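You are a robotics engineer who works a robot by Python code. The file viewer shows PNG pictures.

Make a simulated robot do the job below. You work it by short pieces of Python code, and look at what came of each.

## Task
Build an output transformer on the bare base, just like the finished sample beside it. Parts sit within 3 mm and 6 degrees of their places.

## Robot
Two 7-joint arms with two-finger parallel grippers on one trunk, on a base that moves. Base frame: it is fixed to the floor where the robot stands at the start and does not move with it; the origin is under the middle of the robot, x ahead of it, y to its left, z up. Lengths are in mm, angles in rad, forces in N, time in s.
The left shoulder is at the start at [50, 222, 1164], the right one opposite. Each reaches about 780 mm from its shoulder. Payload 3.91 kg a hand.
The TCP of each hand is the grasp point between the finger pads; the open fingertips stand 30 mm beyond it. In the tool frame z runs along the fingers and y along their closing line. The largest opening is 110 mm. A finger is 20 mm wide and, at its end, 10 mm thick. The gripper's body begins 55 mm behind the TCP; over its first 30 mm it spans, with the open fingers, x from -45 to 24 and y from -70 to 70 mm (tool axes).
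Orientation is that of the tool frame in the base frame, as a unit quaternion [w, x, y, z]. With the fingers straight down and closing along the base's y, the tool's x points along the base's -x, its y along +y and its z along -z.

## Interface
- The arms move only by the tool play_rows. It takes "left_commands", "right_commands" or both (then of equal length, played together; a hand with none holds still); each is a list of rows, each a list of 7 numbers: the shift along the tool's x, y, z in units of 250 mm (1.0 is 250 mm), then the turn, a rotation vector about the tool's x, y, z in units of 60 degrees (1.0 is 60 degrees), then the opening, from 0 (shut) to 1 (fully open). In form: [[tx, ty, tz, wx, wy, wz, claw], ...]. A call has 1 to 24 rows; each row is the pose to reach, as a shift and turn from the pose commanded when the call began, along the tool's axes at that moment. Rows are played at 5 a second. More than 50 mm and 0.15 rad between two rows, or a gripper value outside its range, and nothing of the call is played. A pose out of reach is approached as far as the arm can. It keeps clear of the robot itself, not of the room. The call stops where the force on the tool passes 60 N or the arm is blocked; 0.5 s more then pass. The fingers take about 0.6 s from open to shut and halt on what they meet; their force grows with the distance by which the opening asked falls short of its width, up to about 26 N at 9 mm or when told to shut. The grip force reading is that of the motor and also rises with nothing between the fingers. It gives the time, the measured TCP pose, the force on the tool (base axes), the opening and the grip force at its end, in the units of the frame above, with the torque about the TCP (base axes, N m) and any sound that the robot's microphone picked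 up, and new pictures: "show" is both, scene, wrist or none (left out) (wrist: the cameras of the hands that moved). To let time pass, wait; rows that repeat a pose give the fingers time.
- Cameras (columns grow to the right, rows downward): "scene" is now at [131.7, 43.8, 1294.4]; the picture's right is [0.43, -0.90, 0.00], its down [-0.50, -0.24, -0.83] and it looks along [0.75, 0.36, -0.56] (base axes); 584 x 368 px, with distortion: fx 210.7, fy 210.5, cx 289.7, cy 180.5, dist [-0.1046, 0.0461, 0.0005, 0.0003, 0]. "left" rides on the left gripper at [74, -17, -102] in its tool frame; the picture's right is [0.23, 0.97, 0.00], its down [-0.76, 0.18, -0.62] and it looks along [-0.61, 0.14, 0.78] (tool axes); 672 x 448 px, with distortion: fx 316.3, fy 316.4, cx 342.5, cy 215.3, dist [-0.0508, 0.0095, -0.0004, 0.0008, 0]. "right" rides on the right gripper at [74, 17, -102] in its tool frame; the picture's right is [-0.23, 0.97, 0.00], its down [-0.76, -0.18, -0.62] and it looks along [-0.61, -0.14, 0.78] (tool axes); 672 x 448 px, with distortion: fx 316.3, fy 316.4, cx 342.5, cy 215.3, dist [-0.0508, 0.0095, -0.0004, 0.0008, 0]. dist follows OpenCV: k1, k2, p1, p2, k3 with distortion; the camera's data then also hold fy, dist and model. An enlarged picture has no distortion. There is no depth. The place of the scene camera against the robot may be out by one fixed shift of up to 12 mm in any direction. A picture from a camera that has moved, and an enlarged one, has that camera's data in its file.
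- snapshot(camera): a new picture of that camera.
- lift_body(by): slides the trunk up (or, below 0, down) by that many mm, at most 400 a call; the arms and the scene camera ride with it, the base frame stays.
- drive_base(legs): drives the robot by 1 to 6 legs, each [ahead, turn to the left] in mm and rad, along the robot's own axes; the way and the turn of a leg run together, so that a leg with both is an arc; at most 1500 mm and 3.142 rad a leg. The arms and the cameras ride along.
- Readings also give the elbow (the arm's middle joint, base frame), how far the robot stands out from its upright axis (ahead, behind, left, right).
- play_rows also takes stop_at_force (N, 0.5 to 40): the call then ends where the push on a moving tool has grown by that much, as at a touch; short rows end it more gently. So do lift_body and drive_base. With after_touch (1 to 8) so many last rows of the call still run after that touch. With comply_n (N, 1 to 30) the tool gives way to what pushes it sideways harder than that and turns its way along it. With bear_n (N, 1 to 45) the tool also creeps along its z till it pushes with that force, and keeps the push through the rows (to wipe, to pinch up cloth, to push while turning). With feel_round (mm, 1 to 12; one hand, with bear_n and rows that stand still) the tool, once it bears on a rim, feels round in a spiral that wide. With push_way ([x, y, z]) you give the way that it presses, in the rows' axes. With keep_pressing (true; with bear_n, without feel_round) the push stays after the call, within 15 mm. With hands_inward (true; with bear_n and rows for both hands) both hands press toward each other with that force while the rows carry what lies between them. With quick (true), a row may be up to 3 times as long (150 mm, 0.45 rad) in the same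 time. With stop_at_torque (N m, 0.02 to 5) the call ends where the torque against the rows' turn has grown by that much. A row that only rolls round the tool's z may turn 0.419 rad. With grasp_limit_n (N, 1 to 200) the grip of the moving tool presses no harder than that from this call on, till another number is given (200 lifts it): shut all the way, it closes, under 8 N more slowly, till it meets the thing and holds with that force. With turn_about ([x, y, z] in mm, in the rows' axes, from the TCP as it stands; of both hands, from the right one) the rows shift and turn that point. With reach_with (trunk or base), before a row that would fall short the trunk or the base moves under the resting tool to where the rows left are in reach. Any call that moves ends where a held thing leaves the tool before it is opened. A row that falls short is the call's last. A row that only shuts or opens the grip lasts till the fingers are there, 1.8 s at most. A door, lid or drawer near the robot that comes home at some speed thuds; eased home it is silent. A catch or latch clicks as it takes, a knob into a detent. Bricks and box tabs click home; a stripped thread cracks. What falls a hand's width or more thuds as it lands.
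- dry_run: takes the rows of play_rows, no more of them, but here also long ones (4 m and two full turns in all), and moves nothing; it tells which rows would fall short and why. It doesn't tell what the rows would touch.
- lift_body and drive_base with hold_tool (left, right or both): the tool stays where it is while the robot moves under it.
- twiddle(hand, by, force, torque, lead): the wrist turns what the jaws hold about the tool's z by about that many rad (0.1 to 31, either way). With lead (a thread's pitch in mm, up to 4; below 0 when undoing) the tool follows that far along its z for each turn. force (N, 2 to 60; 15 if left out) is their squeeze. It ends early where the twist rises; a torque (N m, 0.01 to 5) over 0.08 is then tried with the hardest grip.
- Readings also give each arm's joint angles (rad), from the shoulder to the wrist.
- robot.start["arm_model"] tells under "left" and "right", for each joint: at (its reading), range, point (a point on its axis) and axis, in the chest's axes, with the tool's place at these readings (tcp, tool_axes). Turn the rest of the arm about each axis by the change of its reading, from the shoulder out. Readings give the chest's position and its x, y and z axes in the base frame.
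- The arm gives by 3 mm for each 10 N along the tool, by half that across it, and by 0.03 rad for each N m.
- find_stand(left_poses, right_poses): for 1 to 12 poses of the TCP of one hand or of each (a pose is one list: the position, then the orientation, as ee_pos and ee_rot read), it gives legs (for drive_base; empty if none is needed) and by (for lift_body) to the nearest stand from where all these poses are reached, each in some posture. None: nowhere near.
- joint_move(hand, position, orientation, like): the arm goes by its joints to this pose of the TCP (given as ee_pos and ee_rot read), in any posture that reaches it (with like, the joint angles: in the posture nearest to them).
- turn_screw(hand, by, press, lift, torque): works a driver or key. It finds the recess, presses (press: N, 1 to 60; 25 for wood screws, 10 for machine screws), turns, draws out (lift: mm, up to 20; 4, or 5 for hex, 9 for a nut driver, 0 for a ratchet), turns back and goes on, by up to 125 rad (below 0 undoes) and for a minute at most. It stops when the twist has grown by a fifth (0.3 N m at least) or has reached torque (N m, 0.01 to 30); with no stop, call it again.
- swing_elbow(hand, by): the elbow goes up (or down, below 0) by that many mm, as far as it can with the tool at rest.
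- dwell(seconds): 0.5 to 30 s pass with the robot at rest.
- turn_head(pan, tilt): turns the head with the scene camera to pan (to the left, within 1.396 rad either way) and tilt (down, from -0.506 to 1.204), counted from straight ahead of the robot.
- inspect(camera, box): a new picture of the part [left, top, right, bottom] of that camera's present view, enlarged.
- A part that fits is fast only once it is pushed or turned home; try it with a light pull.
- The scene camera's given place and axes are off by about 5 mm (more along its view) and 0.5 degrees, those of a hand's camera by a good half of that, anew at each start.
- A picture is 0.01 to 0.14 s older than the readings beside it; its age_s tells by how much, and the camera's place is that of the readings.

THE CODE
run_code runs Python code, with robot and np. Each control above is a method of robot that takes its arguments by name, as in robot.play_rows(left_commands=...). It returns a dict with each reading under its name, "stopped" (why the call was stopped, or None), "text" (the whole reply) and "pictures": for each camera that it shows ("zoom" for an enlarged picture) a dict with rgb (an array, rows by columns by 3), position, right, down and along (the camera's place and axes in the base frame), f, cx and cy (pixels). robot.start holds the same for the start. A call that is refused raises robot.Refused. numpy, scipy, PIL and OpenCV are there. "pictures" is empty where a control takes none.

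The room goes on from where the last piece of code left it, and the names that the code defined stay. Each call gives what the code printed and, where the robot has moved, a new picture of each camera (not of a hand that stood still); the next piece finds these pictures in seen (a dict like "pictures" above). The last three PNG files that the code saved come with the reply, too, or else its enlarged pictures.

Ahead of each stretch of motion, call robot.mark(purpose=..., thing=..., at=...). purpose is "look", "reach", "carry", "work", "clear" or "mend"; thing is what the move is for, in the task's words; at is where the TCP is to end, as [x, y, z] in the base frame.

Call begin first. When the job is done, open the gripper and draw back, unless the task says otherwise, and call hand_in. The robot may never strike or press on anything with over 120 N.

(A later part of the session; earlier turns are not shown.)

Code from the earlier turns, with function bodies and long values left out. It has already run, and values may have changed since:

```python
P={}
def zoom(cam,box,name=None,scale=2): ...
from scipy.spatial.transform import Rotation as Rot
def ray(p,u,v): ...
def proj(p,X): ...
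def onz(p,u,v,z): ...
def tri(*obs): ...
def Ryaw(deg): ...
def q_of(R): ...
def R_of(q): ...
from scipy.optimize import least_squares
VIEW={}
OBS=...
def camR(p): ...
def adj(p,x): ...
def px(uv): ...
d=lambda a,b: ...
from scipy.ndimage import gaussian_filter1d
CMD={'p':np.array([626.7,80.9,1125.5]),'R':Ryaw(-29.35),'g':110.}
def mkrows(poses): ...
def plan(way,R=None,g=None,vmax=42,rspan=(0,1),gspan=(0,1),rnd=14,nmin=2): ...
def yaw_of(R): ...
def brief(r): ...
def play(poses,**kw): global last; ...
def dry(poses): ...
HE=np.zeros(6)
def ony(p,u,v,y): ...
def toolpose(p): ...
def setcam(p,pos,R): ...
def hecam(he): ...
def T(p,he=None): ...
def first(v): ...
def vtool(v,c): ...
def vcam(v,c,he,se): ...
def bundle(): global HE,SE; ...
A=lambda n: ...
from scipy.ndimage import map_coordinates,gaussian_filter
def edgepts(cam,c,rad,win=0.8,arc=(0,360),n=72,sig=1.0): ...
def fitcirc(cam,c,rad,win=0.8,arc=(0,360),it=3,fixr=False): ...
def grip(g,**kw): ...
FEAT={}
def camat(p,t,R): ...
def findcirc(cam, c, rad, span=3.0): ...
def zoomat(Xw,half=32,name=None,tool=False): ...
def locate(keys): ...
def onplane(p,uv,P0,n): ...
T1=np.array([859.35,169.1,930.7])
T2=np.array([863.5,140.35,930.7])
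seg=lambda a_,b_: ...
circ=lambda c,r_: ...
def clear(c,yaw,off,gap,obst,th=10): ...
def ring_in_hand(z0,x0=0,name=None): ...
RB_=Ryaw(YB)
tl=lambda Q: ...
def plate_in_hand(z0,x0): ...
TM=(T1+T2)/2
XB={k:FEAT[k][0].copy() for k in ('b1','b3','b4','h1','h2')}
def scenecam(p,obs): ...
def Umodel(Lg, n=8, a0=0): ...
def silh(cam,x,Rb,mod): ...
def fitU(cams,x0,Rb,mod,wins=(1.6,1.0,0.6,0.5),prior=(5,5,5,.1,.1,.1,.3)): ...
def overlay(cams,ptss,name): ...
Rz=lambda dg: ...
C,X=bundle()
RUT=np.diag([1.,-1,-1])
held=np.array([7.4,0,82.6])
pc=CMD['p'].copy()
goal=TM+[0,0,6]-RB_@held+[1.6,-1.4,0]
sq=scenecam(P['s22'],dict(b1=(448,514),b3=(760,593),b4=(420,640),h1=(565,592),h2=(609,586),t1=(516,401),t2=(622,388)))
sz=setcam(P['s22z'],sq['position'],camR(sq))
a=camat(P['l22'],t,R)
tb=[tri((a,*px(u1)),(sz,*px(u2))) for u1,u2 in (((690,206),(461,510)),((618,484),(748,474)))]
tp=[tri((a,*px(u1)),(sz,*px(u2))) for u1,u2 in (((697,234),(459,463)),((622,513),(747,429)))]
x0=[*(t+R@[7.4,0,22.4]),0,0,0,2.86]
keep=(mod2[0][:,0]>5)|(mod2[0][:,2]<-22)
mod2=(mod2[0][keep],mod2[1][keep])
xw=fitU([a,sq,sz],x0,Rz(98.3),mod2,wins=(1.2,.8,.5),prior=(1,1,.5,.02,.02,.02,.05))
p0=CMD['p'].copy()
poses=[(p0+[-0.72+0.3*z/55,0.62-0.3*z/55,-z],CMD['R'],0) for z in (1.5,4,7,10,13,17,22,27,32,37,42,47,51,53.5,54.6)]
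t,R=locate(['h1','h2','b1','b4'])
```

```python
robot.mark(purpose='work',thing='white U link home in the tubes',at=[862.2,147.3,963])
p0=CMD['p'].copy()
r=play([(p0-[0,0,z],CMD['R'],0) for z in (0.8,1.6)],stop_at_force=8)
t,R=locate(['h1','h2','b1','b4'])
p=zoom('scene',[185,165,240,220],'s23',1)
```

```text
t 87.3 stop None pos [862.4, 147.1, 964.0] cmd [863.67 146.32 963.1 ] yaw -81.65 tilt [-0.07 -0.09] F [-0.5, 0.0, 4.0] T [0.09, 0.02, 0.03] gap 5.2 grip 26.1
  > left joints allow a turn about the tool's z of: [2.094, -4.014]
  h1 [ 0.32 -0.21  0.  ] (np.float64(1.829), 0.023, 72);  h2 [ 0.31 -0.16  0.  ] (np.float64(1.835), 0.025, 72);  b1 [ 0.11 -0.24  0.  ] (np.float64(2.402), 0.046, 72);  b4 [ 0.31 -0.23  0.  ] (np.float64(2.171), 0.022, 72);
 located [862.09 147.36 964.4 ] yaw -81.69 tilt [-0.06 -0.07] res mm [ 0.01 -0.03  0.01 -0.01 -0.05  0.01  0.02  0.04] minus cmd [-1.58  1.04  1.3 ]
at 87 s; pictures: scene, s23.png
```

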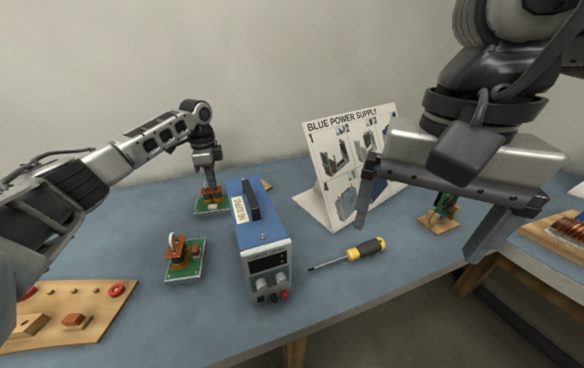

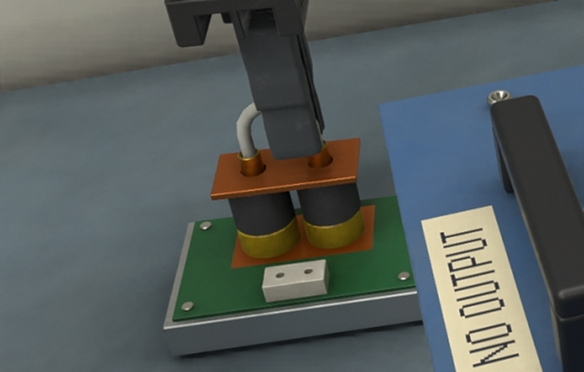

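```python
def boxedges():
    E=[]
    for ax in range(3):
        o=[i for i in range(3) if i!=ax]
        for s1 in (-1,1):
            for s2 in (-1,1):
                for u in np.linspace(-.8,.8,6):
                    q=np.zeros(3);q[ax]=u;q[o[0]]=s1;q[o[1]]=s2;sg=q.copy();sg[ax]=0;E.append((q,np.eye(3)[ax],sg))
    return [np.array(z) for z in zip(*E)]
BE=boxedges()
def bsil(cam,x,Rb,rr=1.5):
    R=Rot.from_rotvec(x[3:6]).as_matrix()@Rb;c=x[:3]+(BE[0]*(x[6:9]/2-rr))@R.T;tg=BE[1]@R.T
    vd=c-cam['position'];nn=np.cross(tg,vd);nn/=np.linalg.norm(nn,axis=1)[:,None];nn*=np.sign(((nn@R)*BE[2]).sum(1))[:,None]
    return c+rr*nn,nn,((nn@R)*BE[2]>=-1e-9).all(1)
def fitB(cams,x0,Rb,wins=(1.4,.9,.5,.4),prior=(5,5,5,.05,.05,.1,1,1,1),mask=None):
    x=np.array(x0,float);x0=x.copy();ims=[gaussian_filter(c['rgb'].astype(float),(.8,.8,0)) for c in cams]
    for w in wins:
        tg=[]
        for cam,im in zip(cams,ims):
            Q,N,vis=bsil(cam,x,Rb);ss=np.linspace(-w,w,41);pts=Q[:,None]+ss[None,:,None]*N[:,None];uv=proj(cam,pts.reshape(-1,3))
            v=np.array([map_coordinates(im[...,k],[uv[:,1],uv[:,0]],order=1,mode='nearest') for k in range(3)]).T.reshape(len(Q),41,3)
            g=np.linalg.norm(np.gradient(gaussian_filter1d(v,1.2,axis=1),axis=1),axis=2);i=g.argmax(1)
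            ok=vis&(i>0)&(i<40)&(g.max(1)*40/(2*w)>15)
            if mask is not None: ok&=mask
            tg.append((pts[np.arange(len(Q)),i],N,ok))
        def res(y): return np.r_[(y-x0)/prior,np.concatenate([((bsil(cam,y,Rb)[0]-E)*N).sum(1)[ok]/.12 for cam,(E,N,ok) in zip(cams,tg)])]
        s=least_squares(res,x,loss='cauchy',x_scale=[1,1,1,.05,.05,.05,1,1,1]);x=s.x
    print('box',x[:3],'rot',np.degrees(x[3:6]),'dims',x[6:],'med %.3f'%(np.median(abs(s.fun[9:]))*.12),[int(o[2].sum()) for o in tg]);return x
def ovB(cams,x,Rb,name): overlay(cams,[(lambda o:o[0][o[2]])(bsil(c,x,Rb)) for c in cams],name)
cams=[A(n) for n in ('l12_c','l9_c','l6','s1_b1','l_b1','r_board')];print((X['cb2']+X['cb3'])/2,(X['cb1']+X['cb4'])/2)
xc=fitB(cams,[527.9,329.1,888,0,0,0,12.5,22,18],Rz(-4.8));ovB(cams[:4],xc,Rz(-4.8),'ovC')
cams=[A(n) for n in ('l1_sample','s1_sample','s_sample2')]
c0=tri((cams[0],*px((538,560))),(cams[1],*px((718,272))))[0];print(c0)
xcs=fitB(cams,[*(c0-[0,0,9]),0,0,0,*xc[6:]],Rz(97.2),prior=(5,5,5,.01,.01,.05,.3,.3,.3));ovB(cams,xcs,Rz(97.2),'ovCS')
print(X['h1'],X['h2'],X['m1'],X['b3'],FEAT['h1'],FEAT['h2'],FEAT['b3'])
```

```text
[527.66 329.38 878.86] [527.86 329.14 878.39]
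box [527.75 329.43 887.53] rot [0.33 0.19 0.05] dims [12.56 21.5  19.02] med 0.098 [36, 36, 36, 36, 36, 36]
[654.01 148.77 910.84]
box [655.13 149.58 900.47] rot [-0.8   0.13 -0.53] dims [12.62 21.34 18.21] med 0.077 [36, 36, 36]
[822.49 155.98 890.66] [824.19 144.11 890.63] [602.89 198.59 883.18] [827.   104.09 882.99] (array([822.83, 155.28, 890.14]), np.float64(1.812)) (array([824.54, 143.38, 890.13]), np.float64(1.82)) (array([827.35, 103.27, 882.55]), np.float64(2.21))
at 87 s; pictures: ovC.png, ovCS.png
```

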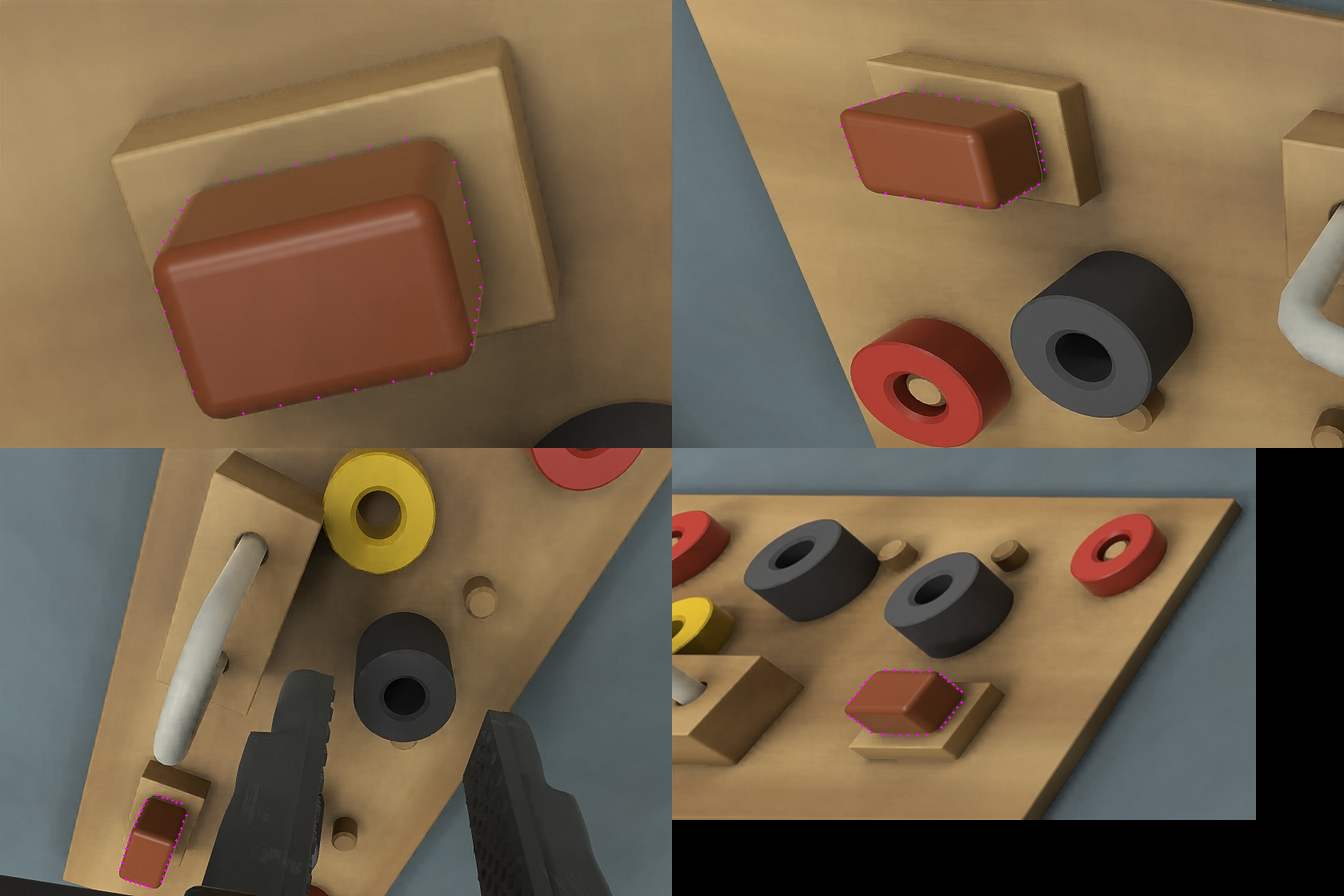

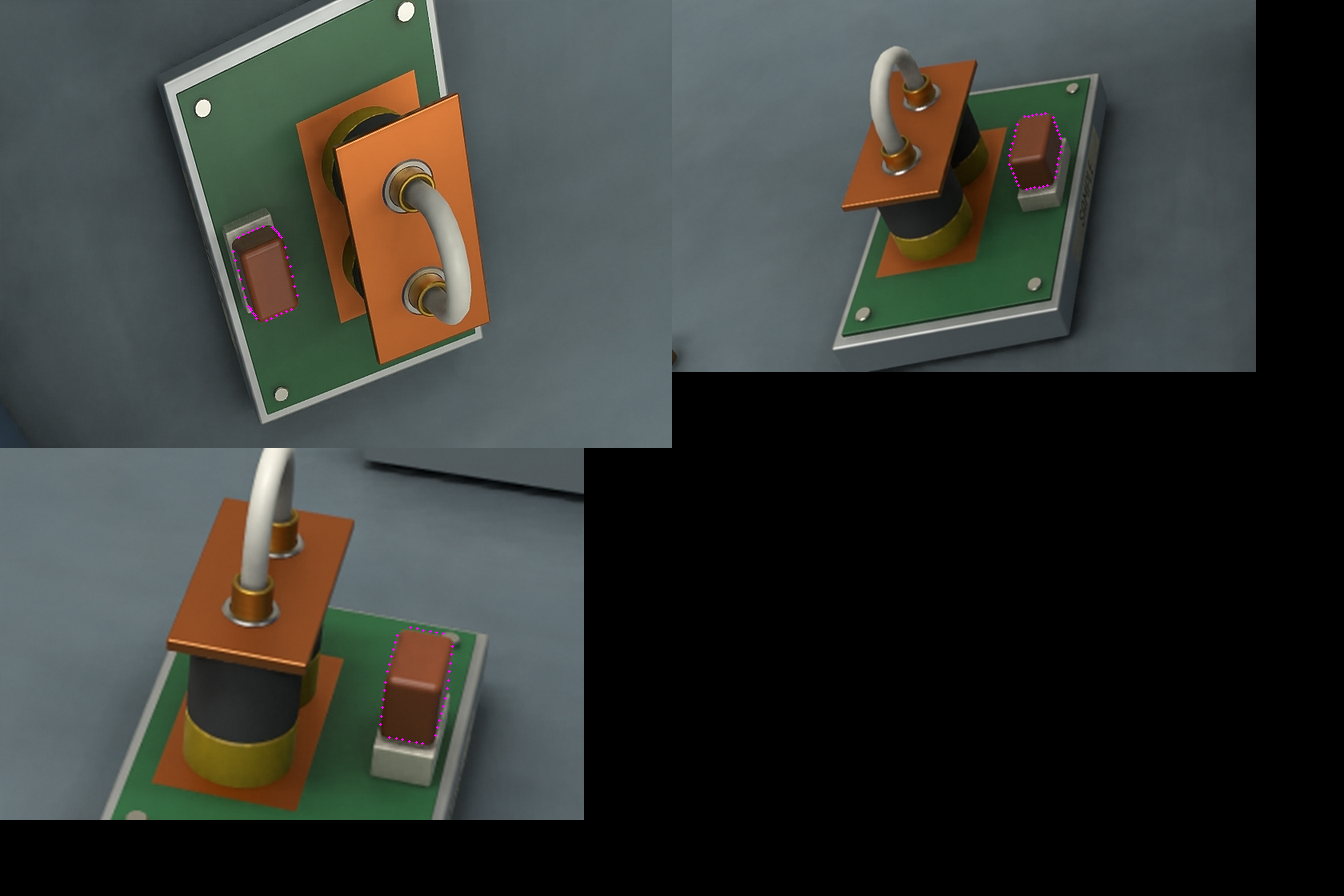

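```python
VIEW['s_left']='S0';a=A('s_left');t0,R0t=vtool('L0',C['L0']);cp,cr=hecam(HE)
def housing(t,R,w=22,h=22,d0=-32,d1=2):
    pts=[]
    for q in BE[0]:
        pts.append(t+R@(cp+cr@[q[0]*w,q[1]*h,(d0+d1)/2+q[2]*(d1-d0)/2]))
    return np.array(pts)
overlay([a],[housing(t0,R0t)],'ovH')
Rc=Ryaw(8.2);H=housing(np.array([823.7,149.3,922]),Rc)
pa,pb=np.array([547,19.]),np.array([756.5,79]);n_=np.array([-(pb-pa)[1],(pb-pa)[0]]);n_/=np.linalg.norm(n_)
print('housing to psu side',((H[:,:2]-pb)@n_).min(),H.min(0),H.max(0))
full=camat(seen['left'],t,R) if 'left' in seen else None
q=camat(robot.snapshot(camera='left')['pictures']['left'],t,R)
print(onz(q,176,152,861),onz(q,0,139,861))
dry([(CMD['p']+[0,0,50],CMD['R'],20),(np.array([527.75,329.4,1000]),Ryaw(-4.8),32),(np.array([527.75,329.4,912]),Ryaw(-4.8),32),(np.array([700,280,1020]),Ryaw(4),32),(np.array([823.7,149.3,1020]),Rc,32),(np.array([823.7,149.3,915]),Rc,32)])
```

```text
housing to psu side 12.485911410565567 [ 710.91   83.63 1010.46] [ 775.52  143.34 1064.47]
[754.66  75.65 861.  ] [628.74  39.24 861.  ]
every row is in reach
at 87 s; pictures: scene, ovH.png
```

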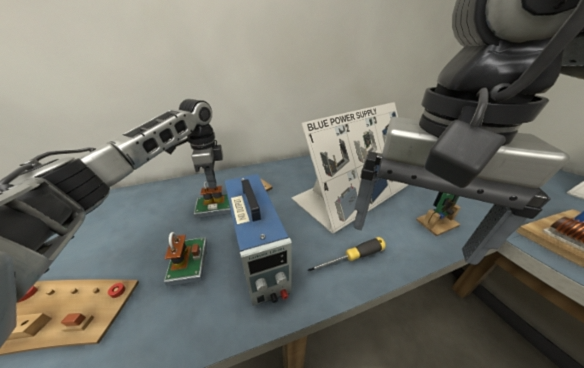

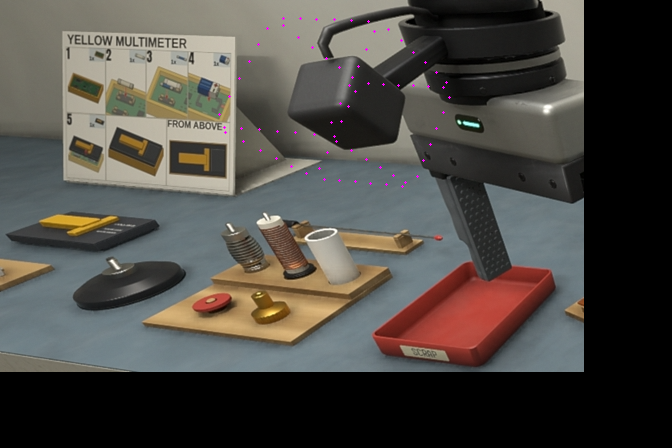

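```python
robot.mark(purpose='clear',thing='white U link',at=[862,147,1005])
r=grip(22)
r=play(plan([CMD['p']+[0,0,42]],vmax=30))
Rk=Ryaw(-4.8);gk=np.array([527.75,329.4,912]);OFF=np.array([1.5,-1.5,0])
robot.mark(purpose='reach',thing='capacitor',at=gk.tolist())
r=play(plan([[800,250,1028],[580,325,1015],gk+OFF+[0,0,65],gk+OFF+[0,0,28]],Rk,g=32,rspan=(0.2,0.9),gspan=(0.2,0.7),rnd=12))
p=zoom('left',[200,20,520,250],'l24')
p=zoom('scene',[185,165,240,220],'s24',2)
```

```text
t 88.3 stop None pos [862.3, 147.1, 963.9] cmd [863.67 146.32 963.1 ] yaw -81.72 tilt [-0.24 -0.1 ] F [-1.7, -0.4, 0.0] T [0.01, 0.0, -0.02] gap 22.0 grip 0.2
  > left joints allow a turn about the tool's z of: [2.094, -4.014]
t 89.1 stop None pos [861.1, 148.2, 1005.2] cmd [ 863.67  146.32 1005.1 ] yaw -81.72 tilt [-0.24 -0.1 ] F [0.5, 0.1, -0.4] T [0.0, -0.02, 0.02] gap 22.0 grip 0.1
  > left joints allow a turn about the tool's z of: [2.094, -3.84]
t 92.8 stop None pos [528.1, 329.6, 939.2] cmd [529.25 327.9  940.  ] yaw -4.82 tilt [-0.23 -0.1 ] F [0.3, 0.3, 0.1] T [-0.01, -0.01, 0.02] gap 31.0 grip 0.0
  > left joints allow a turn about the tool's z of: [3.316, -2.618]
at 93 s; pictures: scene, left, l24.png, s24.png
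```

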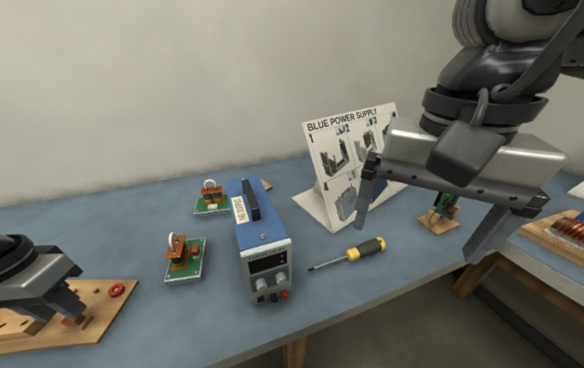

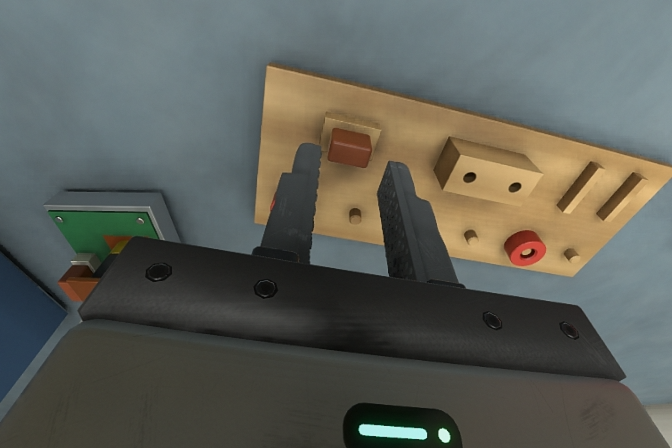

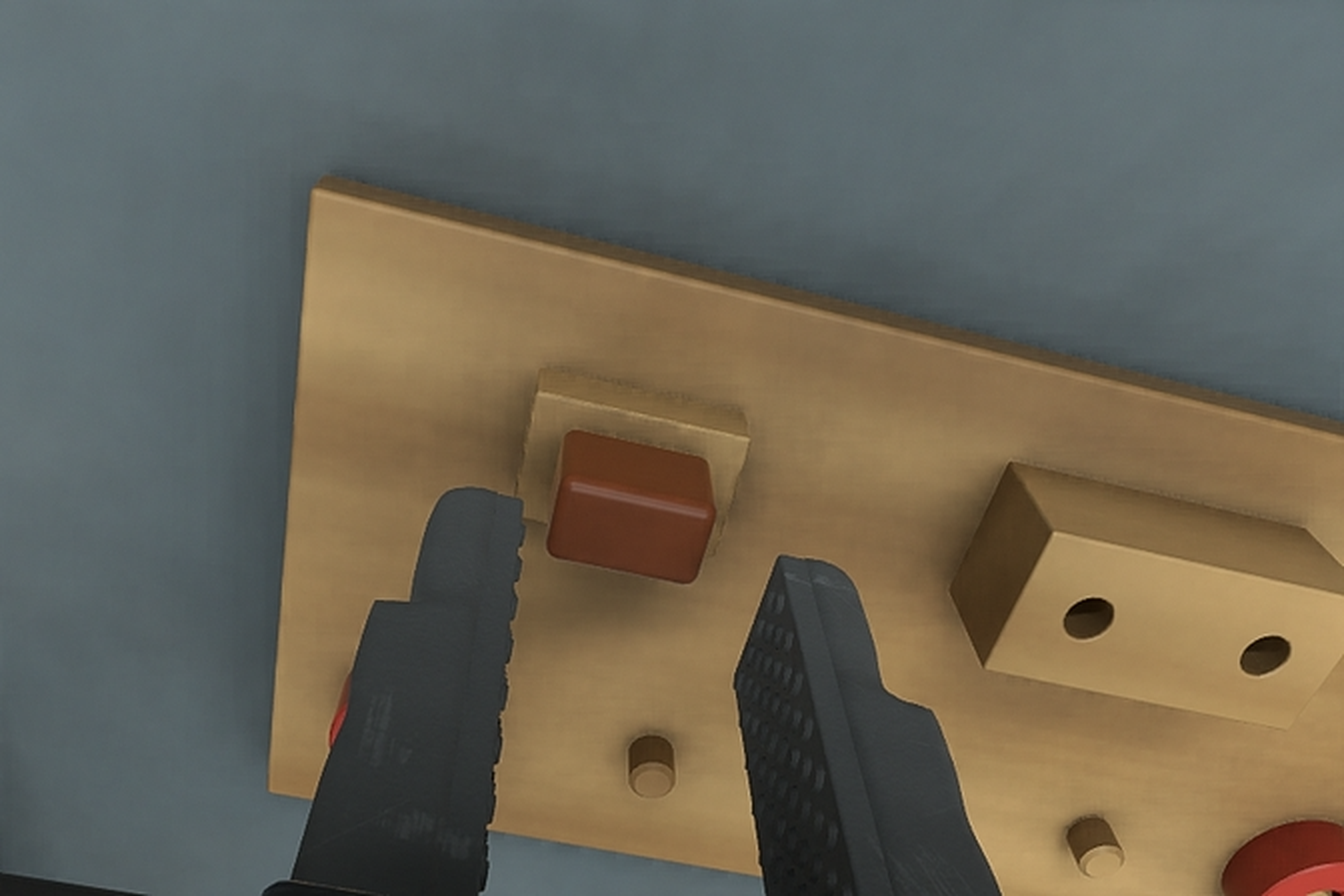

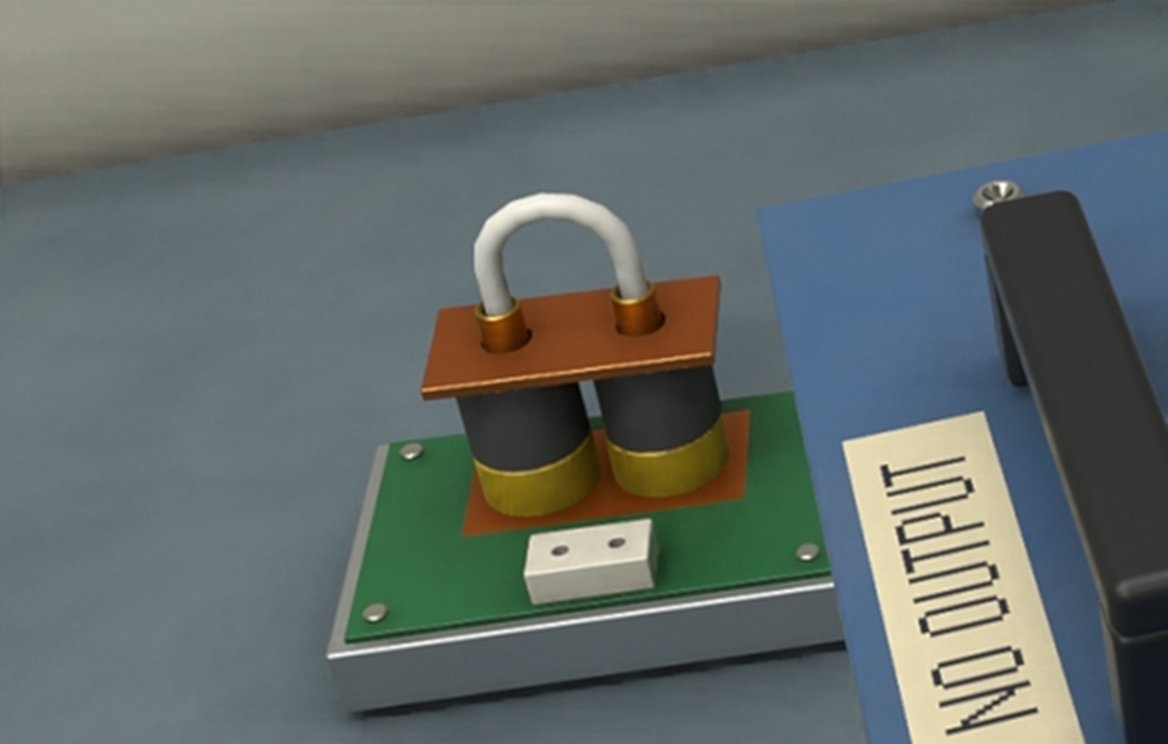

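```python
VIEW['l24']='L24';OBS['l24']=dict(c1=(311,189),c2=(269,792),cb1=(537,391),cb2=(750,439),ub1=(1052,532),ub2=(985,667),ub4=(1285,729),peg1=(652,781),peg2=(1103,863))
p=zoom('left',[300,100,400,180],'l24c',1);VIEW['l24c']='L24'
p=zoom('left',[30,180,190,320],'l24s',1)
C,X=bundle()
t,R=vtool('L24',C['L24']);print('tool',t,yaw_of(R),np.degrees(R[:2,2]),'minus cmd',t-CMD['p'])
cams=[A(n) for n in ('l24c','l12_c','l9_c','l6','s1_b1','l_b1')]
xc=fitB(cams,[527.75,329.4,887.9,0,0,0,12.6,21.4,18.2],Rz(-4.8),prior=(5,5,5,.02,.02,.1,.2,.2,.2));ct=R.T@(xc[:3]-t);print('in tool',ct)
dlt=xc[:3]-R@[0,0,24]-t;print(dlt);assert np.linalg.norm(dlt[:2])<4
r=play(plan([CMD['p']+[dlt[0]-.2,dlt[1]-.2,-9],CMD['p']+dlt+[-.2,-.2,0]],vmax=10,rnd=4))
p=zoom('left',[290,120,410,225],'l25c',1);cam=T(p)
xt=fitB([cam],[0,0,24,0,0,0,*xc[6:]],RUT,prior=(3,3,.7,.005,.005,.05,.05,.05,.05));ovB([cam],xt,RUT,'l25c')
```

```text
res s1_b3 ub1 [ 1.34 -2.83]
res l24 peg2 [-183.12  -32.59]
HE [ 1.66 -4.47 -1.76] [-0.01  0.04 -0.02] SE [1.05 2.12 1.68] [0.28 0.38 0.36] [0.09 0.55]
tool [529.17 329.88 939.92] -4.9934900639801505 [-0.27 -0.08] minus cmd [-0.08  1.98 -0.08]
box [527.67 329.36 887.55] rot [0.11 0.14 0.08] dims [12.53 21.56 19.05] med 0.079 [36, 36, 36, 36, 36, 36]
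in tool [ 1.21 -0.56 52.37]
[ -1.38  -0.49 -28.36]
t 94.1 stop None pos [526.2, 329.0, 909.5] cmd [527.67 327.21 911.64] yaw -4.82 tilt [-0.23 -0.1 ] F [-0.2, -0.3, 0.0] T [-0.03, -0.02, -0.06] gap 31.0 grip 0.1
  > left joints allow a turn about the tool's z of: [3.491, -2.618]
box [-3.6   1.58 28.43] rot [-0.18 -0.17 -0.09] dims [12.52 21.57 19.03] med 0.100 [36]
at 94 s; pictures: scene, left, l24c.png, l24s.png, l25c.png
```

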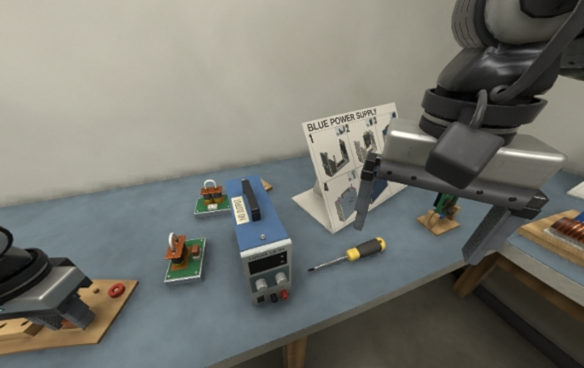

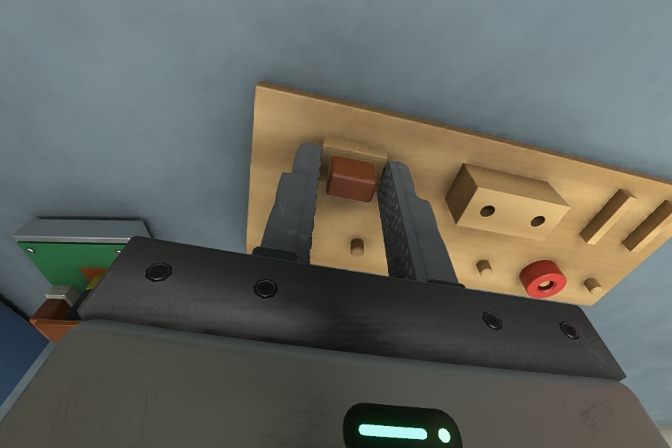

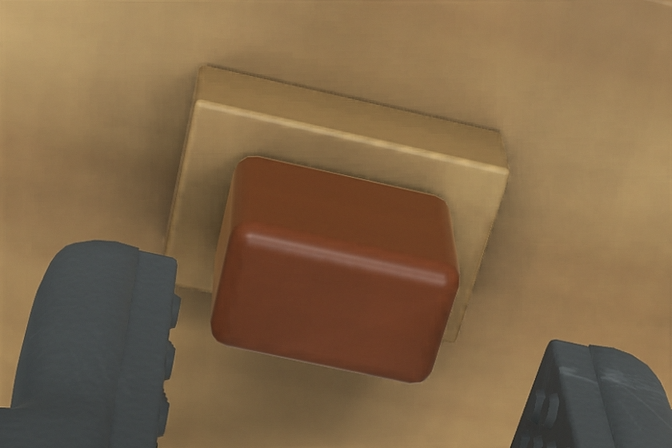

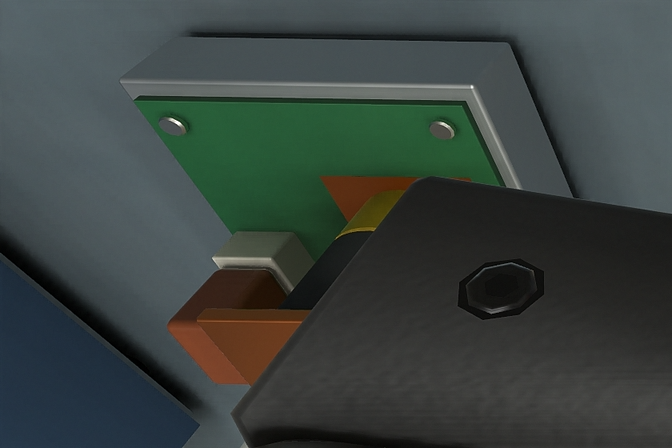

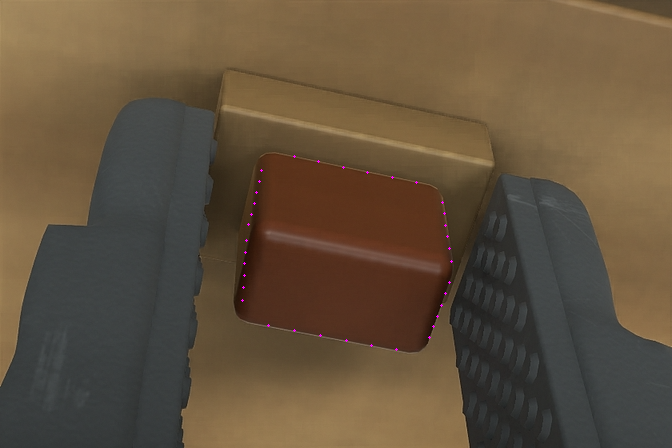

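```python
OBS['l24']['peg3']=OBS['l24'].pop('peg2')
p=zoom('left',[230,60,600,300],'l25');VIEW['l25']=VIEW['l25c']='L25'
p=zoom('left',[310,135,395,210],'l25d');VIEW['l25d']='L25'
```

```text
at 94 s; pictures: l25.png, l25d.png
```

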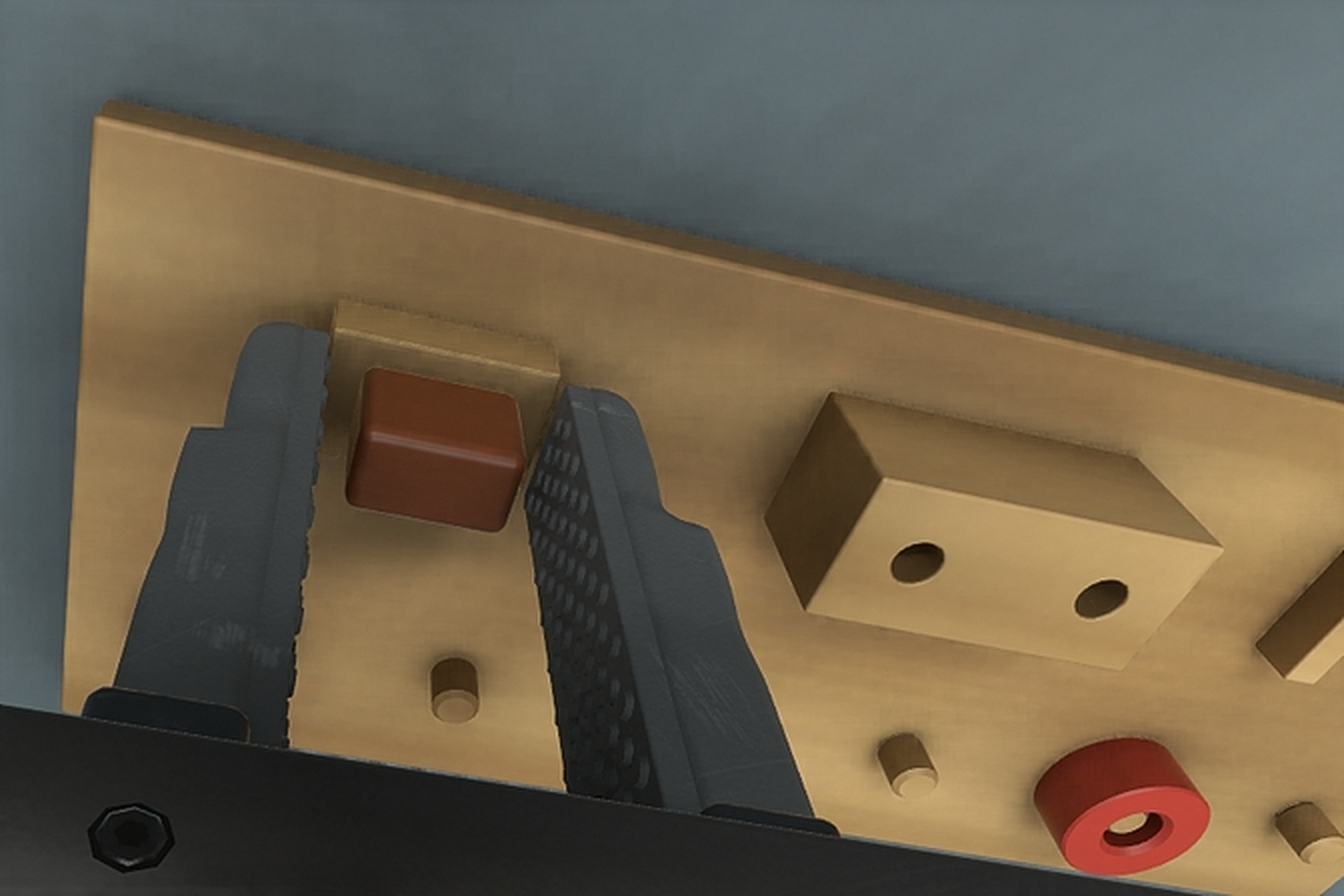

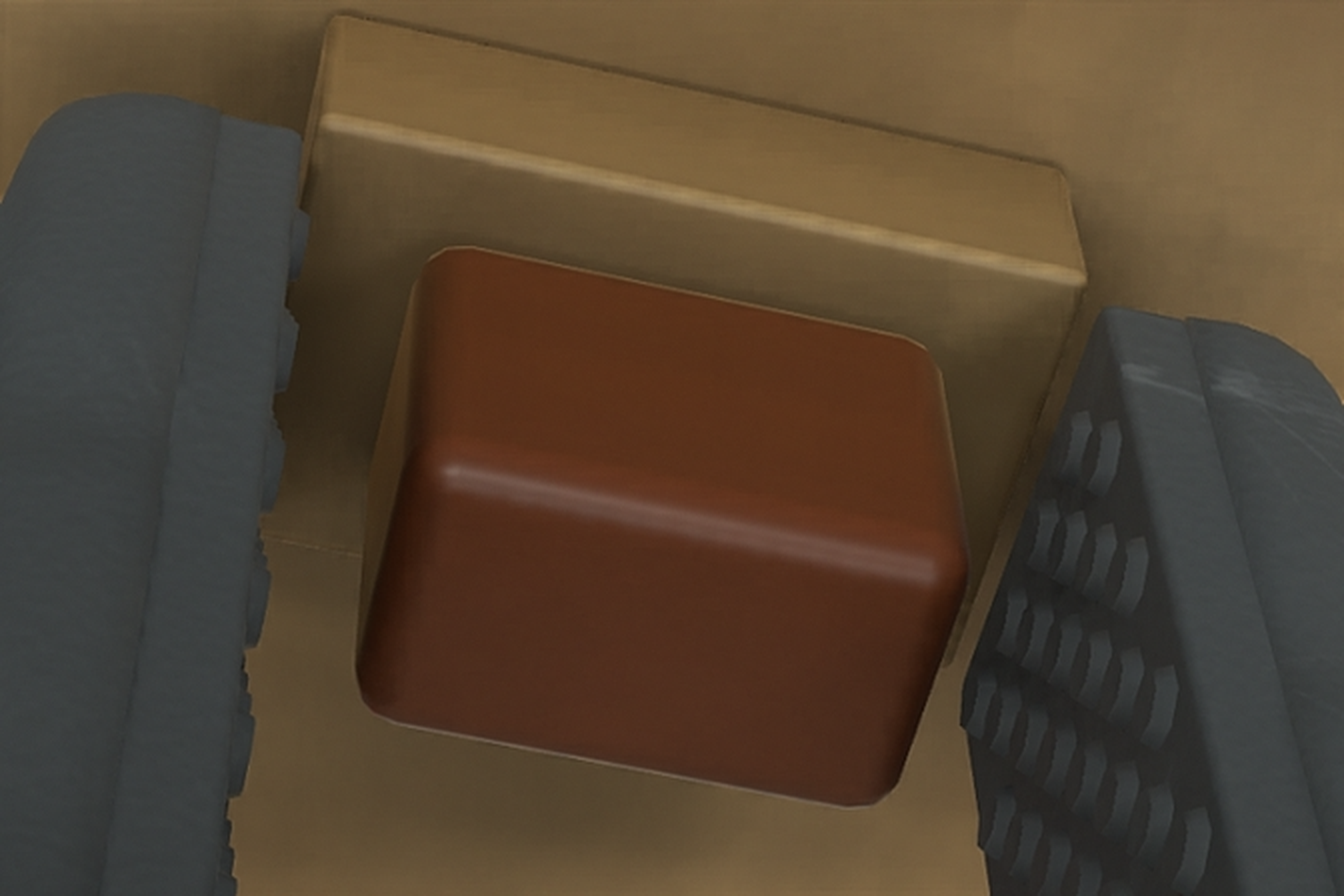

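```python
OBS['l25']=dict(c1=(94,117),ub1=(883,478),ub2=(806,609),ub3=(1223,549),ub4=(1121,669),peg1=(455,707),peg3=(916,784),r2=(1133,830))
OBS['l25d']=dict(cb1=(319,121),cb2=(1087,279))
C,X=bundle()
t,R=vtool('L25',C['L25']);print('tool',t,yaw_of(R),np.degrees(R[:2,2]),'minus cmd',t-CMD['p'])
cams=[A(n) for n in ('l25d','l24c','l12_c','l9_c','l6','s1_b1','l_b1')]
xc=fitB(cams,[527.75,329.4,887.9,0,0,0,12.6,21.4,18.2],Rz(-4.8),wins=(.7,.5,.4),prior=(5,5,5,.02,.02,.1,.2,.2,.2));ct=R.T@(xc[:3]-t);print('in tool',ct)
assert abs(ct[1])<1.0
r=grip(0,grasp_limit_n=26)
p=zoom('left',[310,135,395,210],'l26',1);cam=T(p)
xt=fitB([cam],[ct[0],0,ct[2],0,0,0,*xc[6:]],RUT,wins=(.7,.5,.4),prior=(1,1,.05,.005,.005,.05,.05,.05,.05));ovB([cam],xt,RUT,'l26')
```

```text
res s1_b3 ub1 [ 1.3  -2.76]
HE [ 1.79 -4.52 -1.68] [-0.04 -0.02 -0.03] SE [1.11 1.98 1.69] [0.28 0.38 0.34] [0.09 0.55]
tool [527.17 329.06 911.6 ] -4.994346587765366 [-0.15  0.03] minus cmd [-0.5   1.84 -0.04]
box [527.8  329.27 887.91] rot [0.15 0.62 0.03] dims [12.51 21.71 18.04] med 0.079 [36, 36, 36, 36, 36, 36, 36]
in tool [-0.67  0.26 23.68]
t 94.7 stop None pos [526.1, 329.0, 909.5] cmd [527.67 327.21 911.64] yaw -4.81 tilt [-0.23  0.01] F [-0.7, -0.4, -0.3] T [-0.01, 0.0, 0.01] gap 21.4 grip 25.8
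  > left joints allow a turn about the tool's z of: [3.491, -2.618]
box [-0.5   0.24 23.69] rot [-0.01 -0.01 -0.79] dims [12.23 21.7  18.03] med 0.043 [26]
at 95 s; pictures: scene, left, l26.png
```

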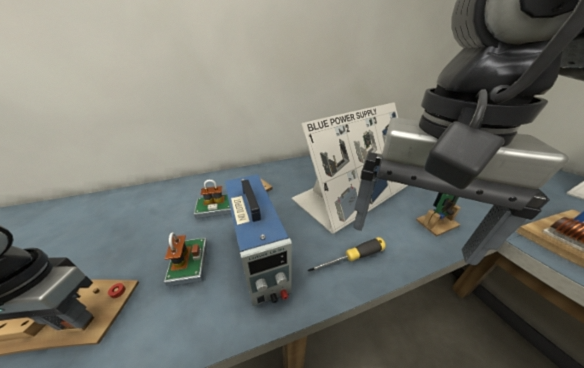

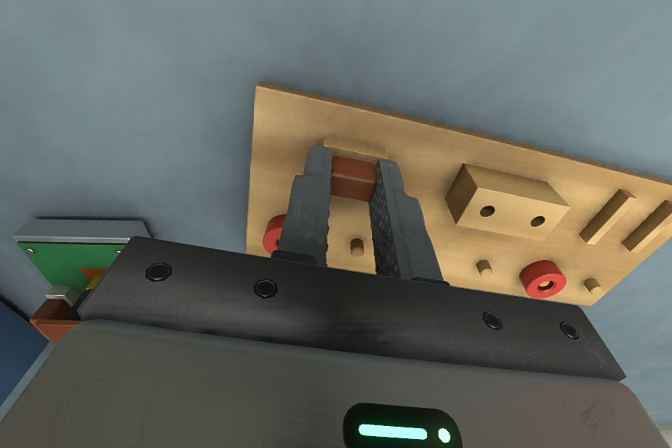

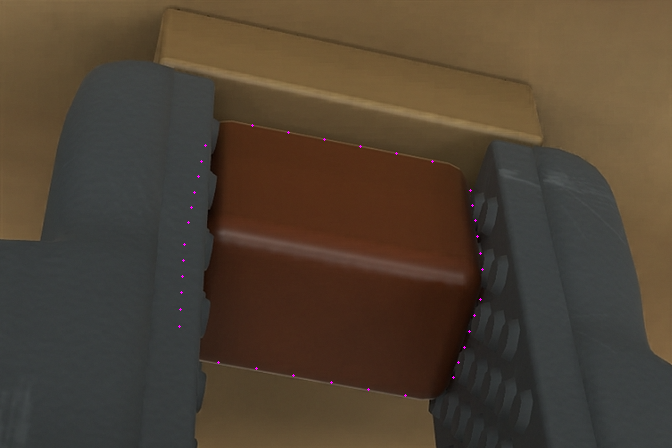

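```python
HM=(FEAT['h1'][0]+FEAT['h2'][0])/2;held=np.array([-0.6,0.1,43.0]);Rc=Ryaw(8.3)
robot.mark(purpose='carry',thing='capacitor into its socket',at=[823.1,149.2,923.5])
pc=CMD['p'].copy()
r=play([(pc+[0,0,z],CMD['R'],0) for z in (1.5,4.5,9,15,24)])
goal=HM+[0,0,5]-Rc@held+[1.5,-1.2,0]
r=play(plan([pc+[3,0,58],[610,315,1012],[785,190,1018],goal+[-5,1,55],goal+[-1,0,20],goal],Rc,rspan=(0.1,0.7),rnd=10,vmax=32))
t,R=locate(['b3','b4'])
p=zoom('left',[265,85,435,225],'l27',2)
p=zoom('scene',[185,165,240,220],'s27',2)
p=zoom('scene',[198,190,226,214],'s27z',2)
```

```text
t 96.1 stop None pos [526.3, 328.2, 934.7] cmd [527.67 327.21 935.64] yaw -4.93 tilt [-0.23  0.01] F [-0.2, -0.4, 0.0] T [0.01, 0.02, -0.04] gap 21.4 grip 26.0
  > left joints allow a turn about the tool's z of: [3.316, -2.618]
t 99.7 stop None pos [821.5, 147.9, 937.9] cmd [824.6  147.94 938.13] yaw 8.15 tilt [-0.24  0.21] F [0.2, -0.8, 0.4] T [-0.02, 0.0, -0.03] gap 21.4 grip 25.6
  > left joints allow a turn about the tool's z of: [3.84, -2.094]
  b3 [-0.58  0.46  0.  ] (np.float64(2.182), 0.022, 72);  b4 [-0.61  1.08  0.  ] (np.float64(2.186), 0.021, 72);
 located [822.55 147.38 936.85] yaw 8.17 tilt [-0.24  0.2 ] res mm [-0.01 -0.01  0.    0.01] minus cmd [-2.05 -0.57 -1.28]
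at 100 s; pictures: scene, left, l27.png, s27.png, s27z.png
```

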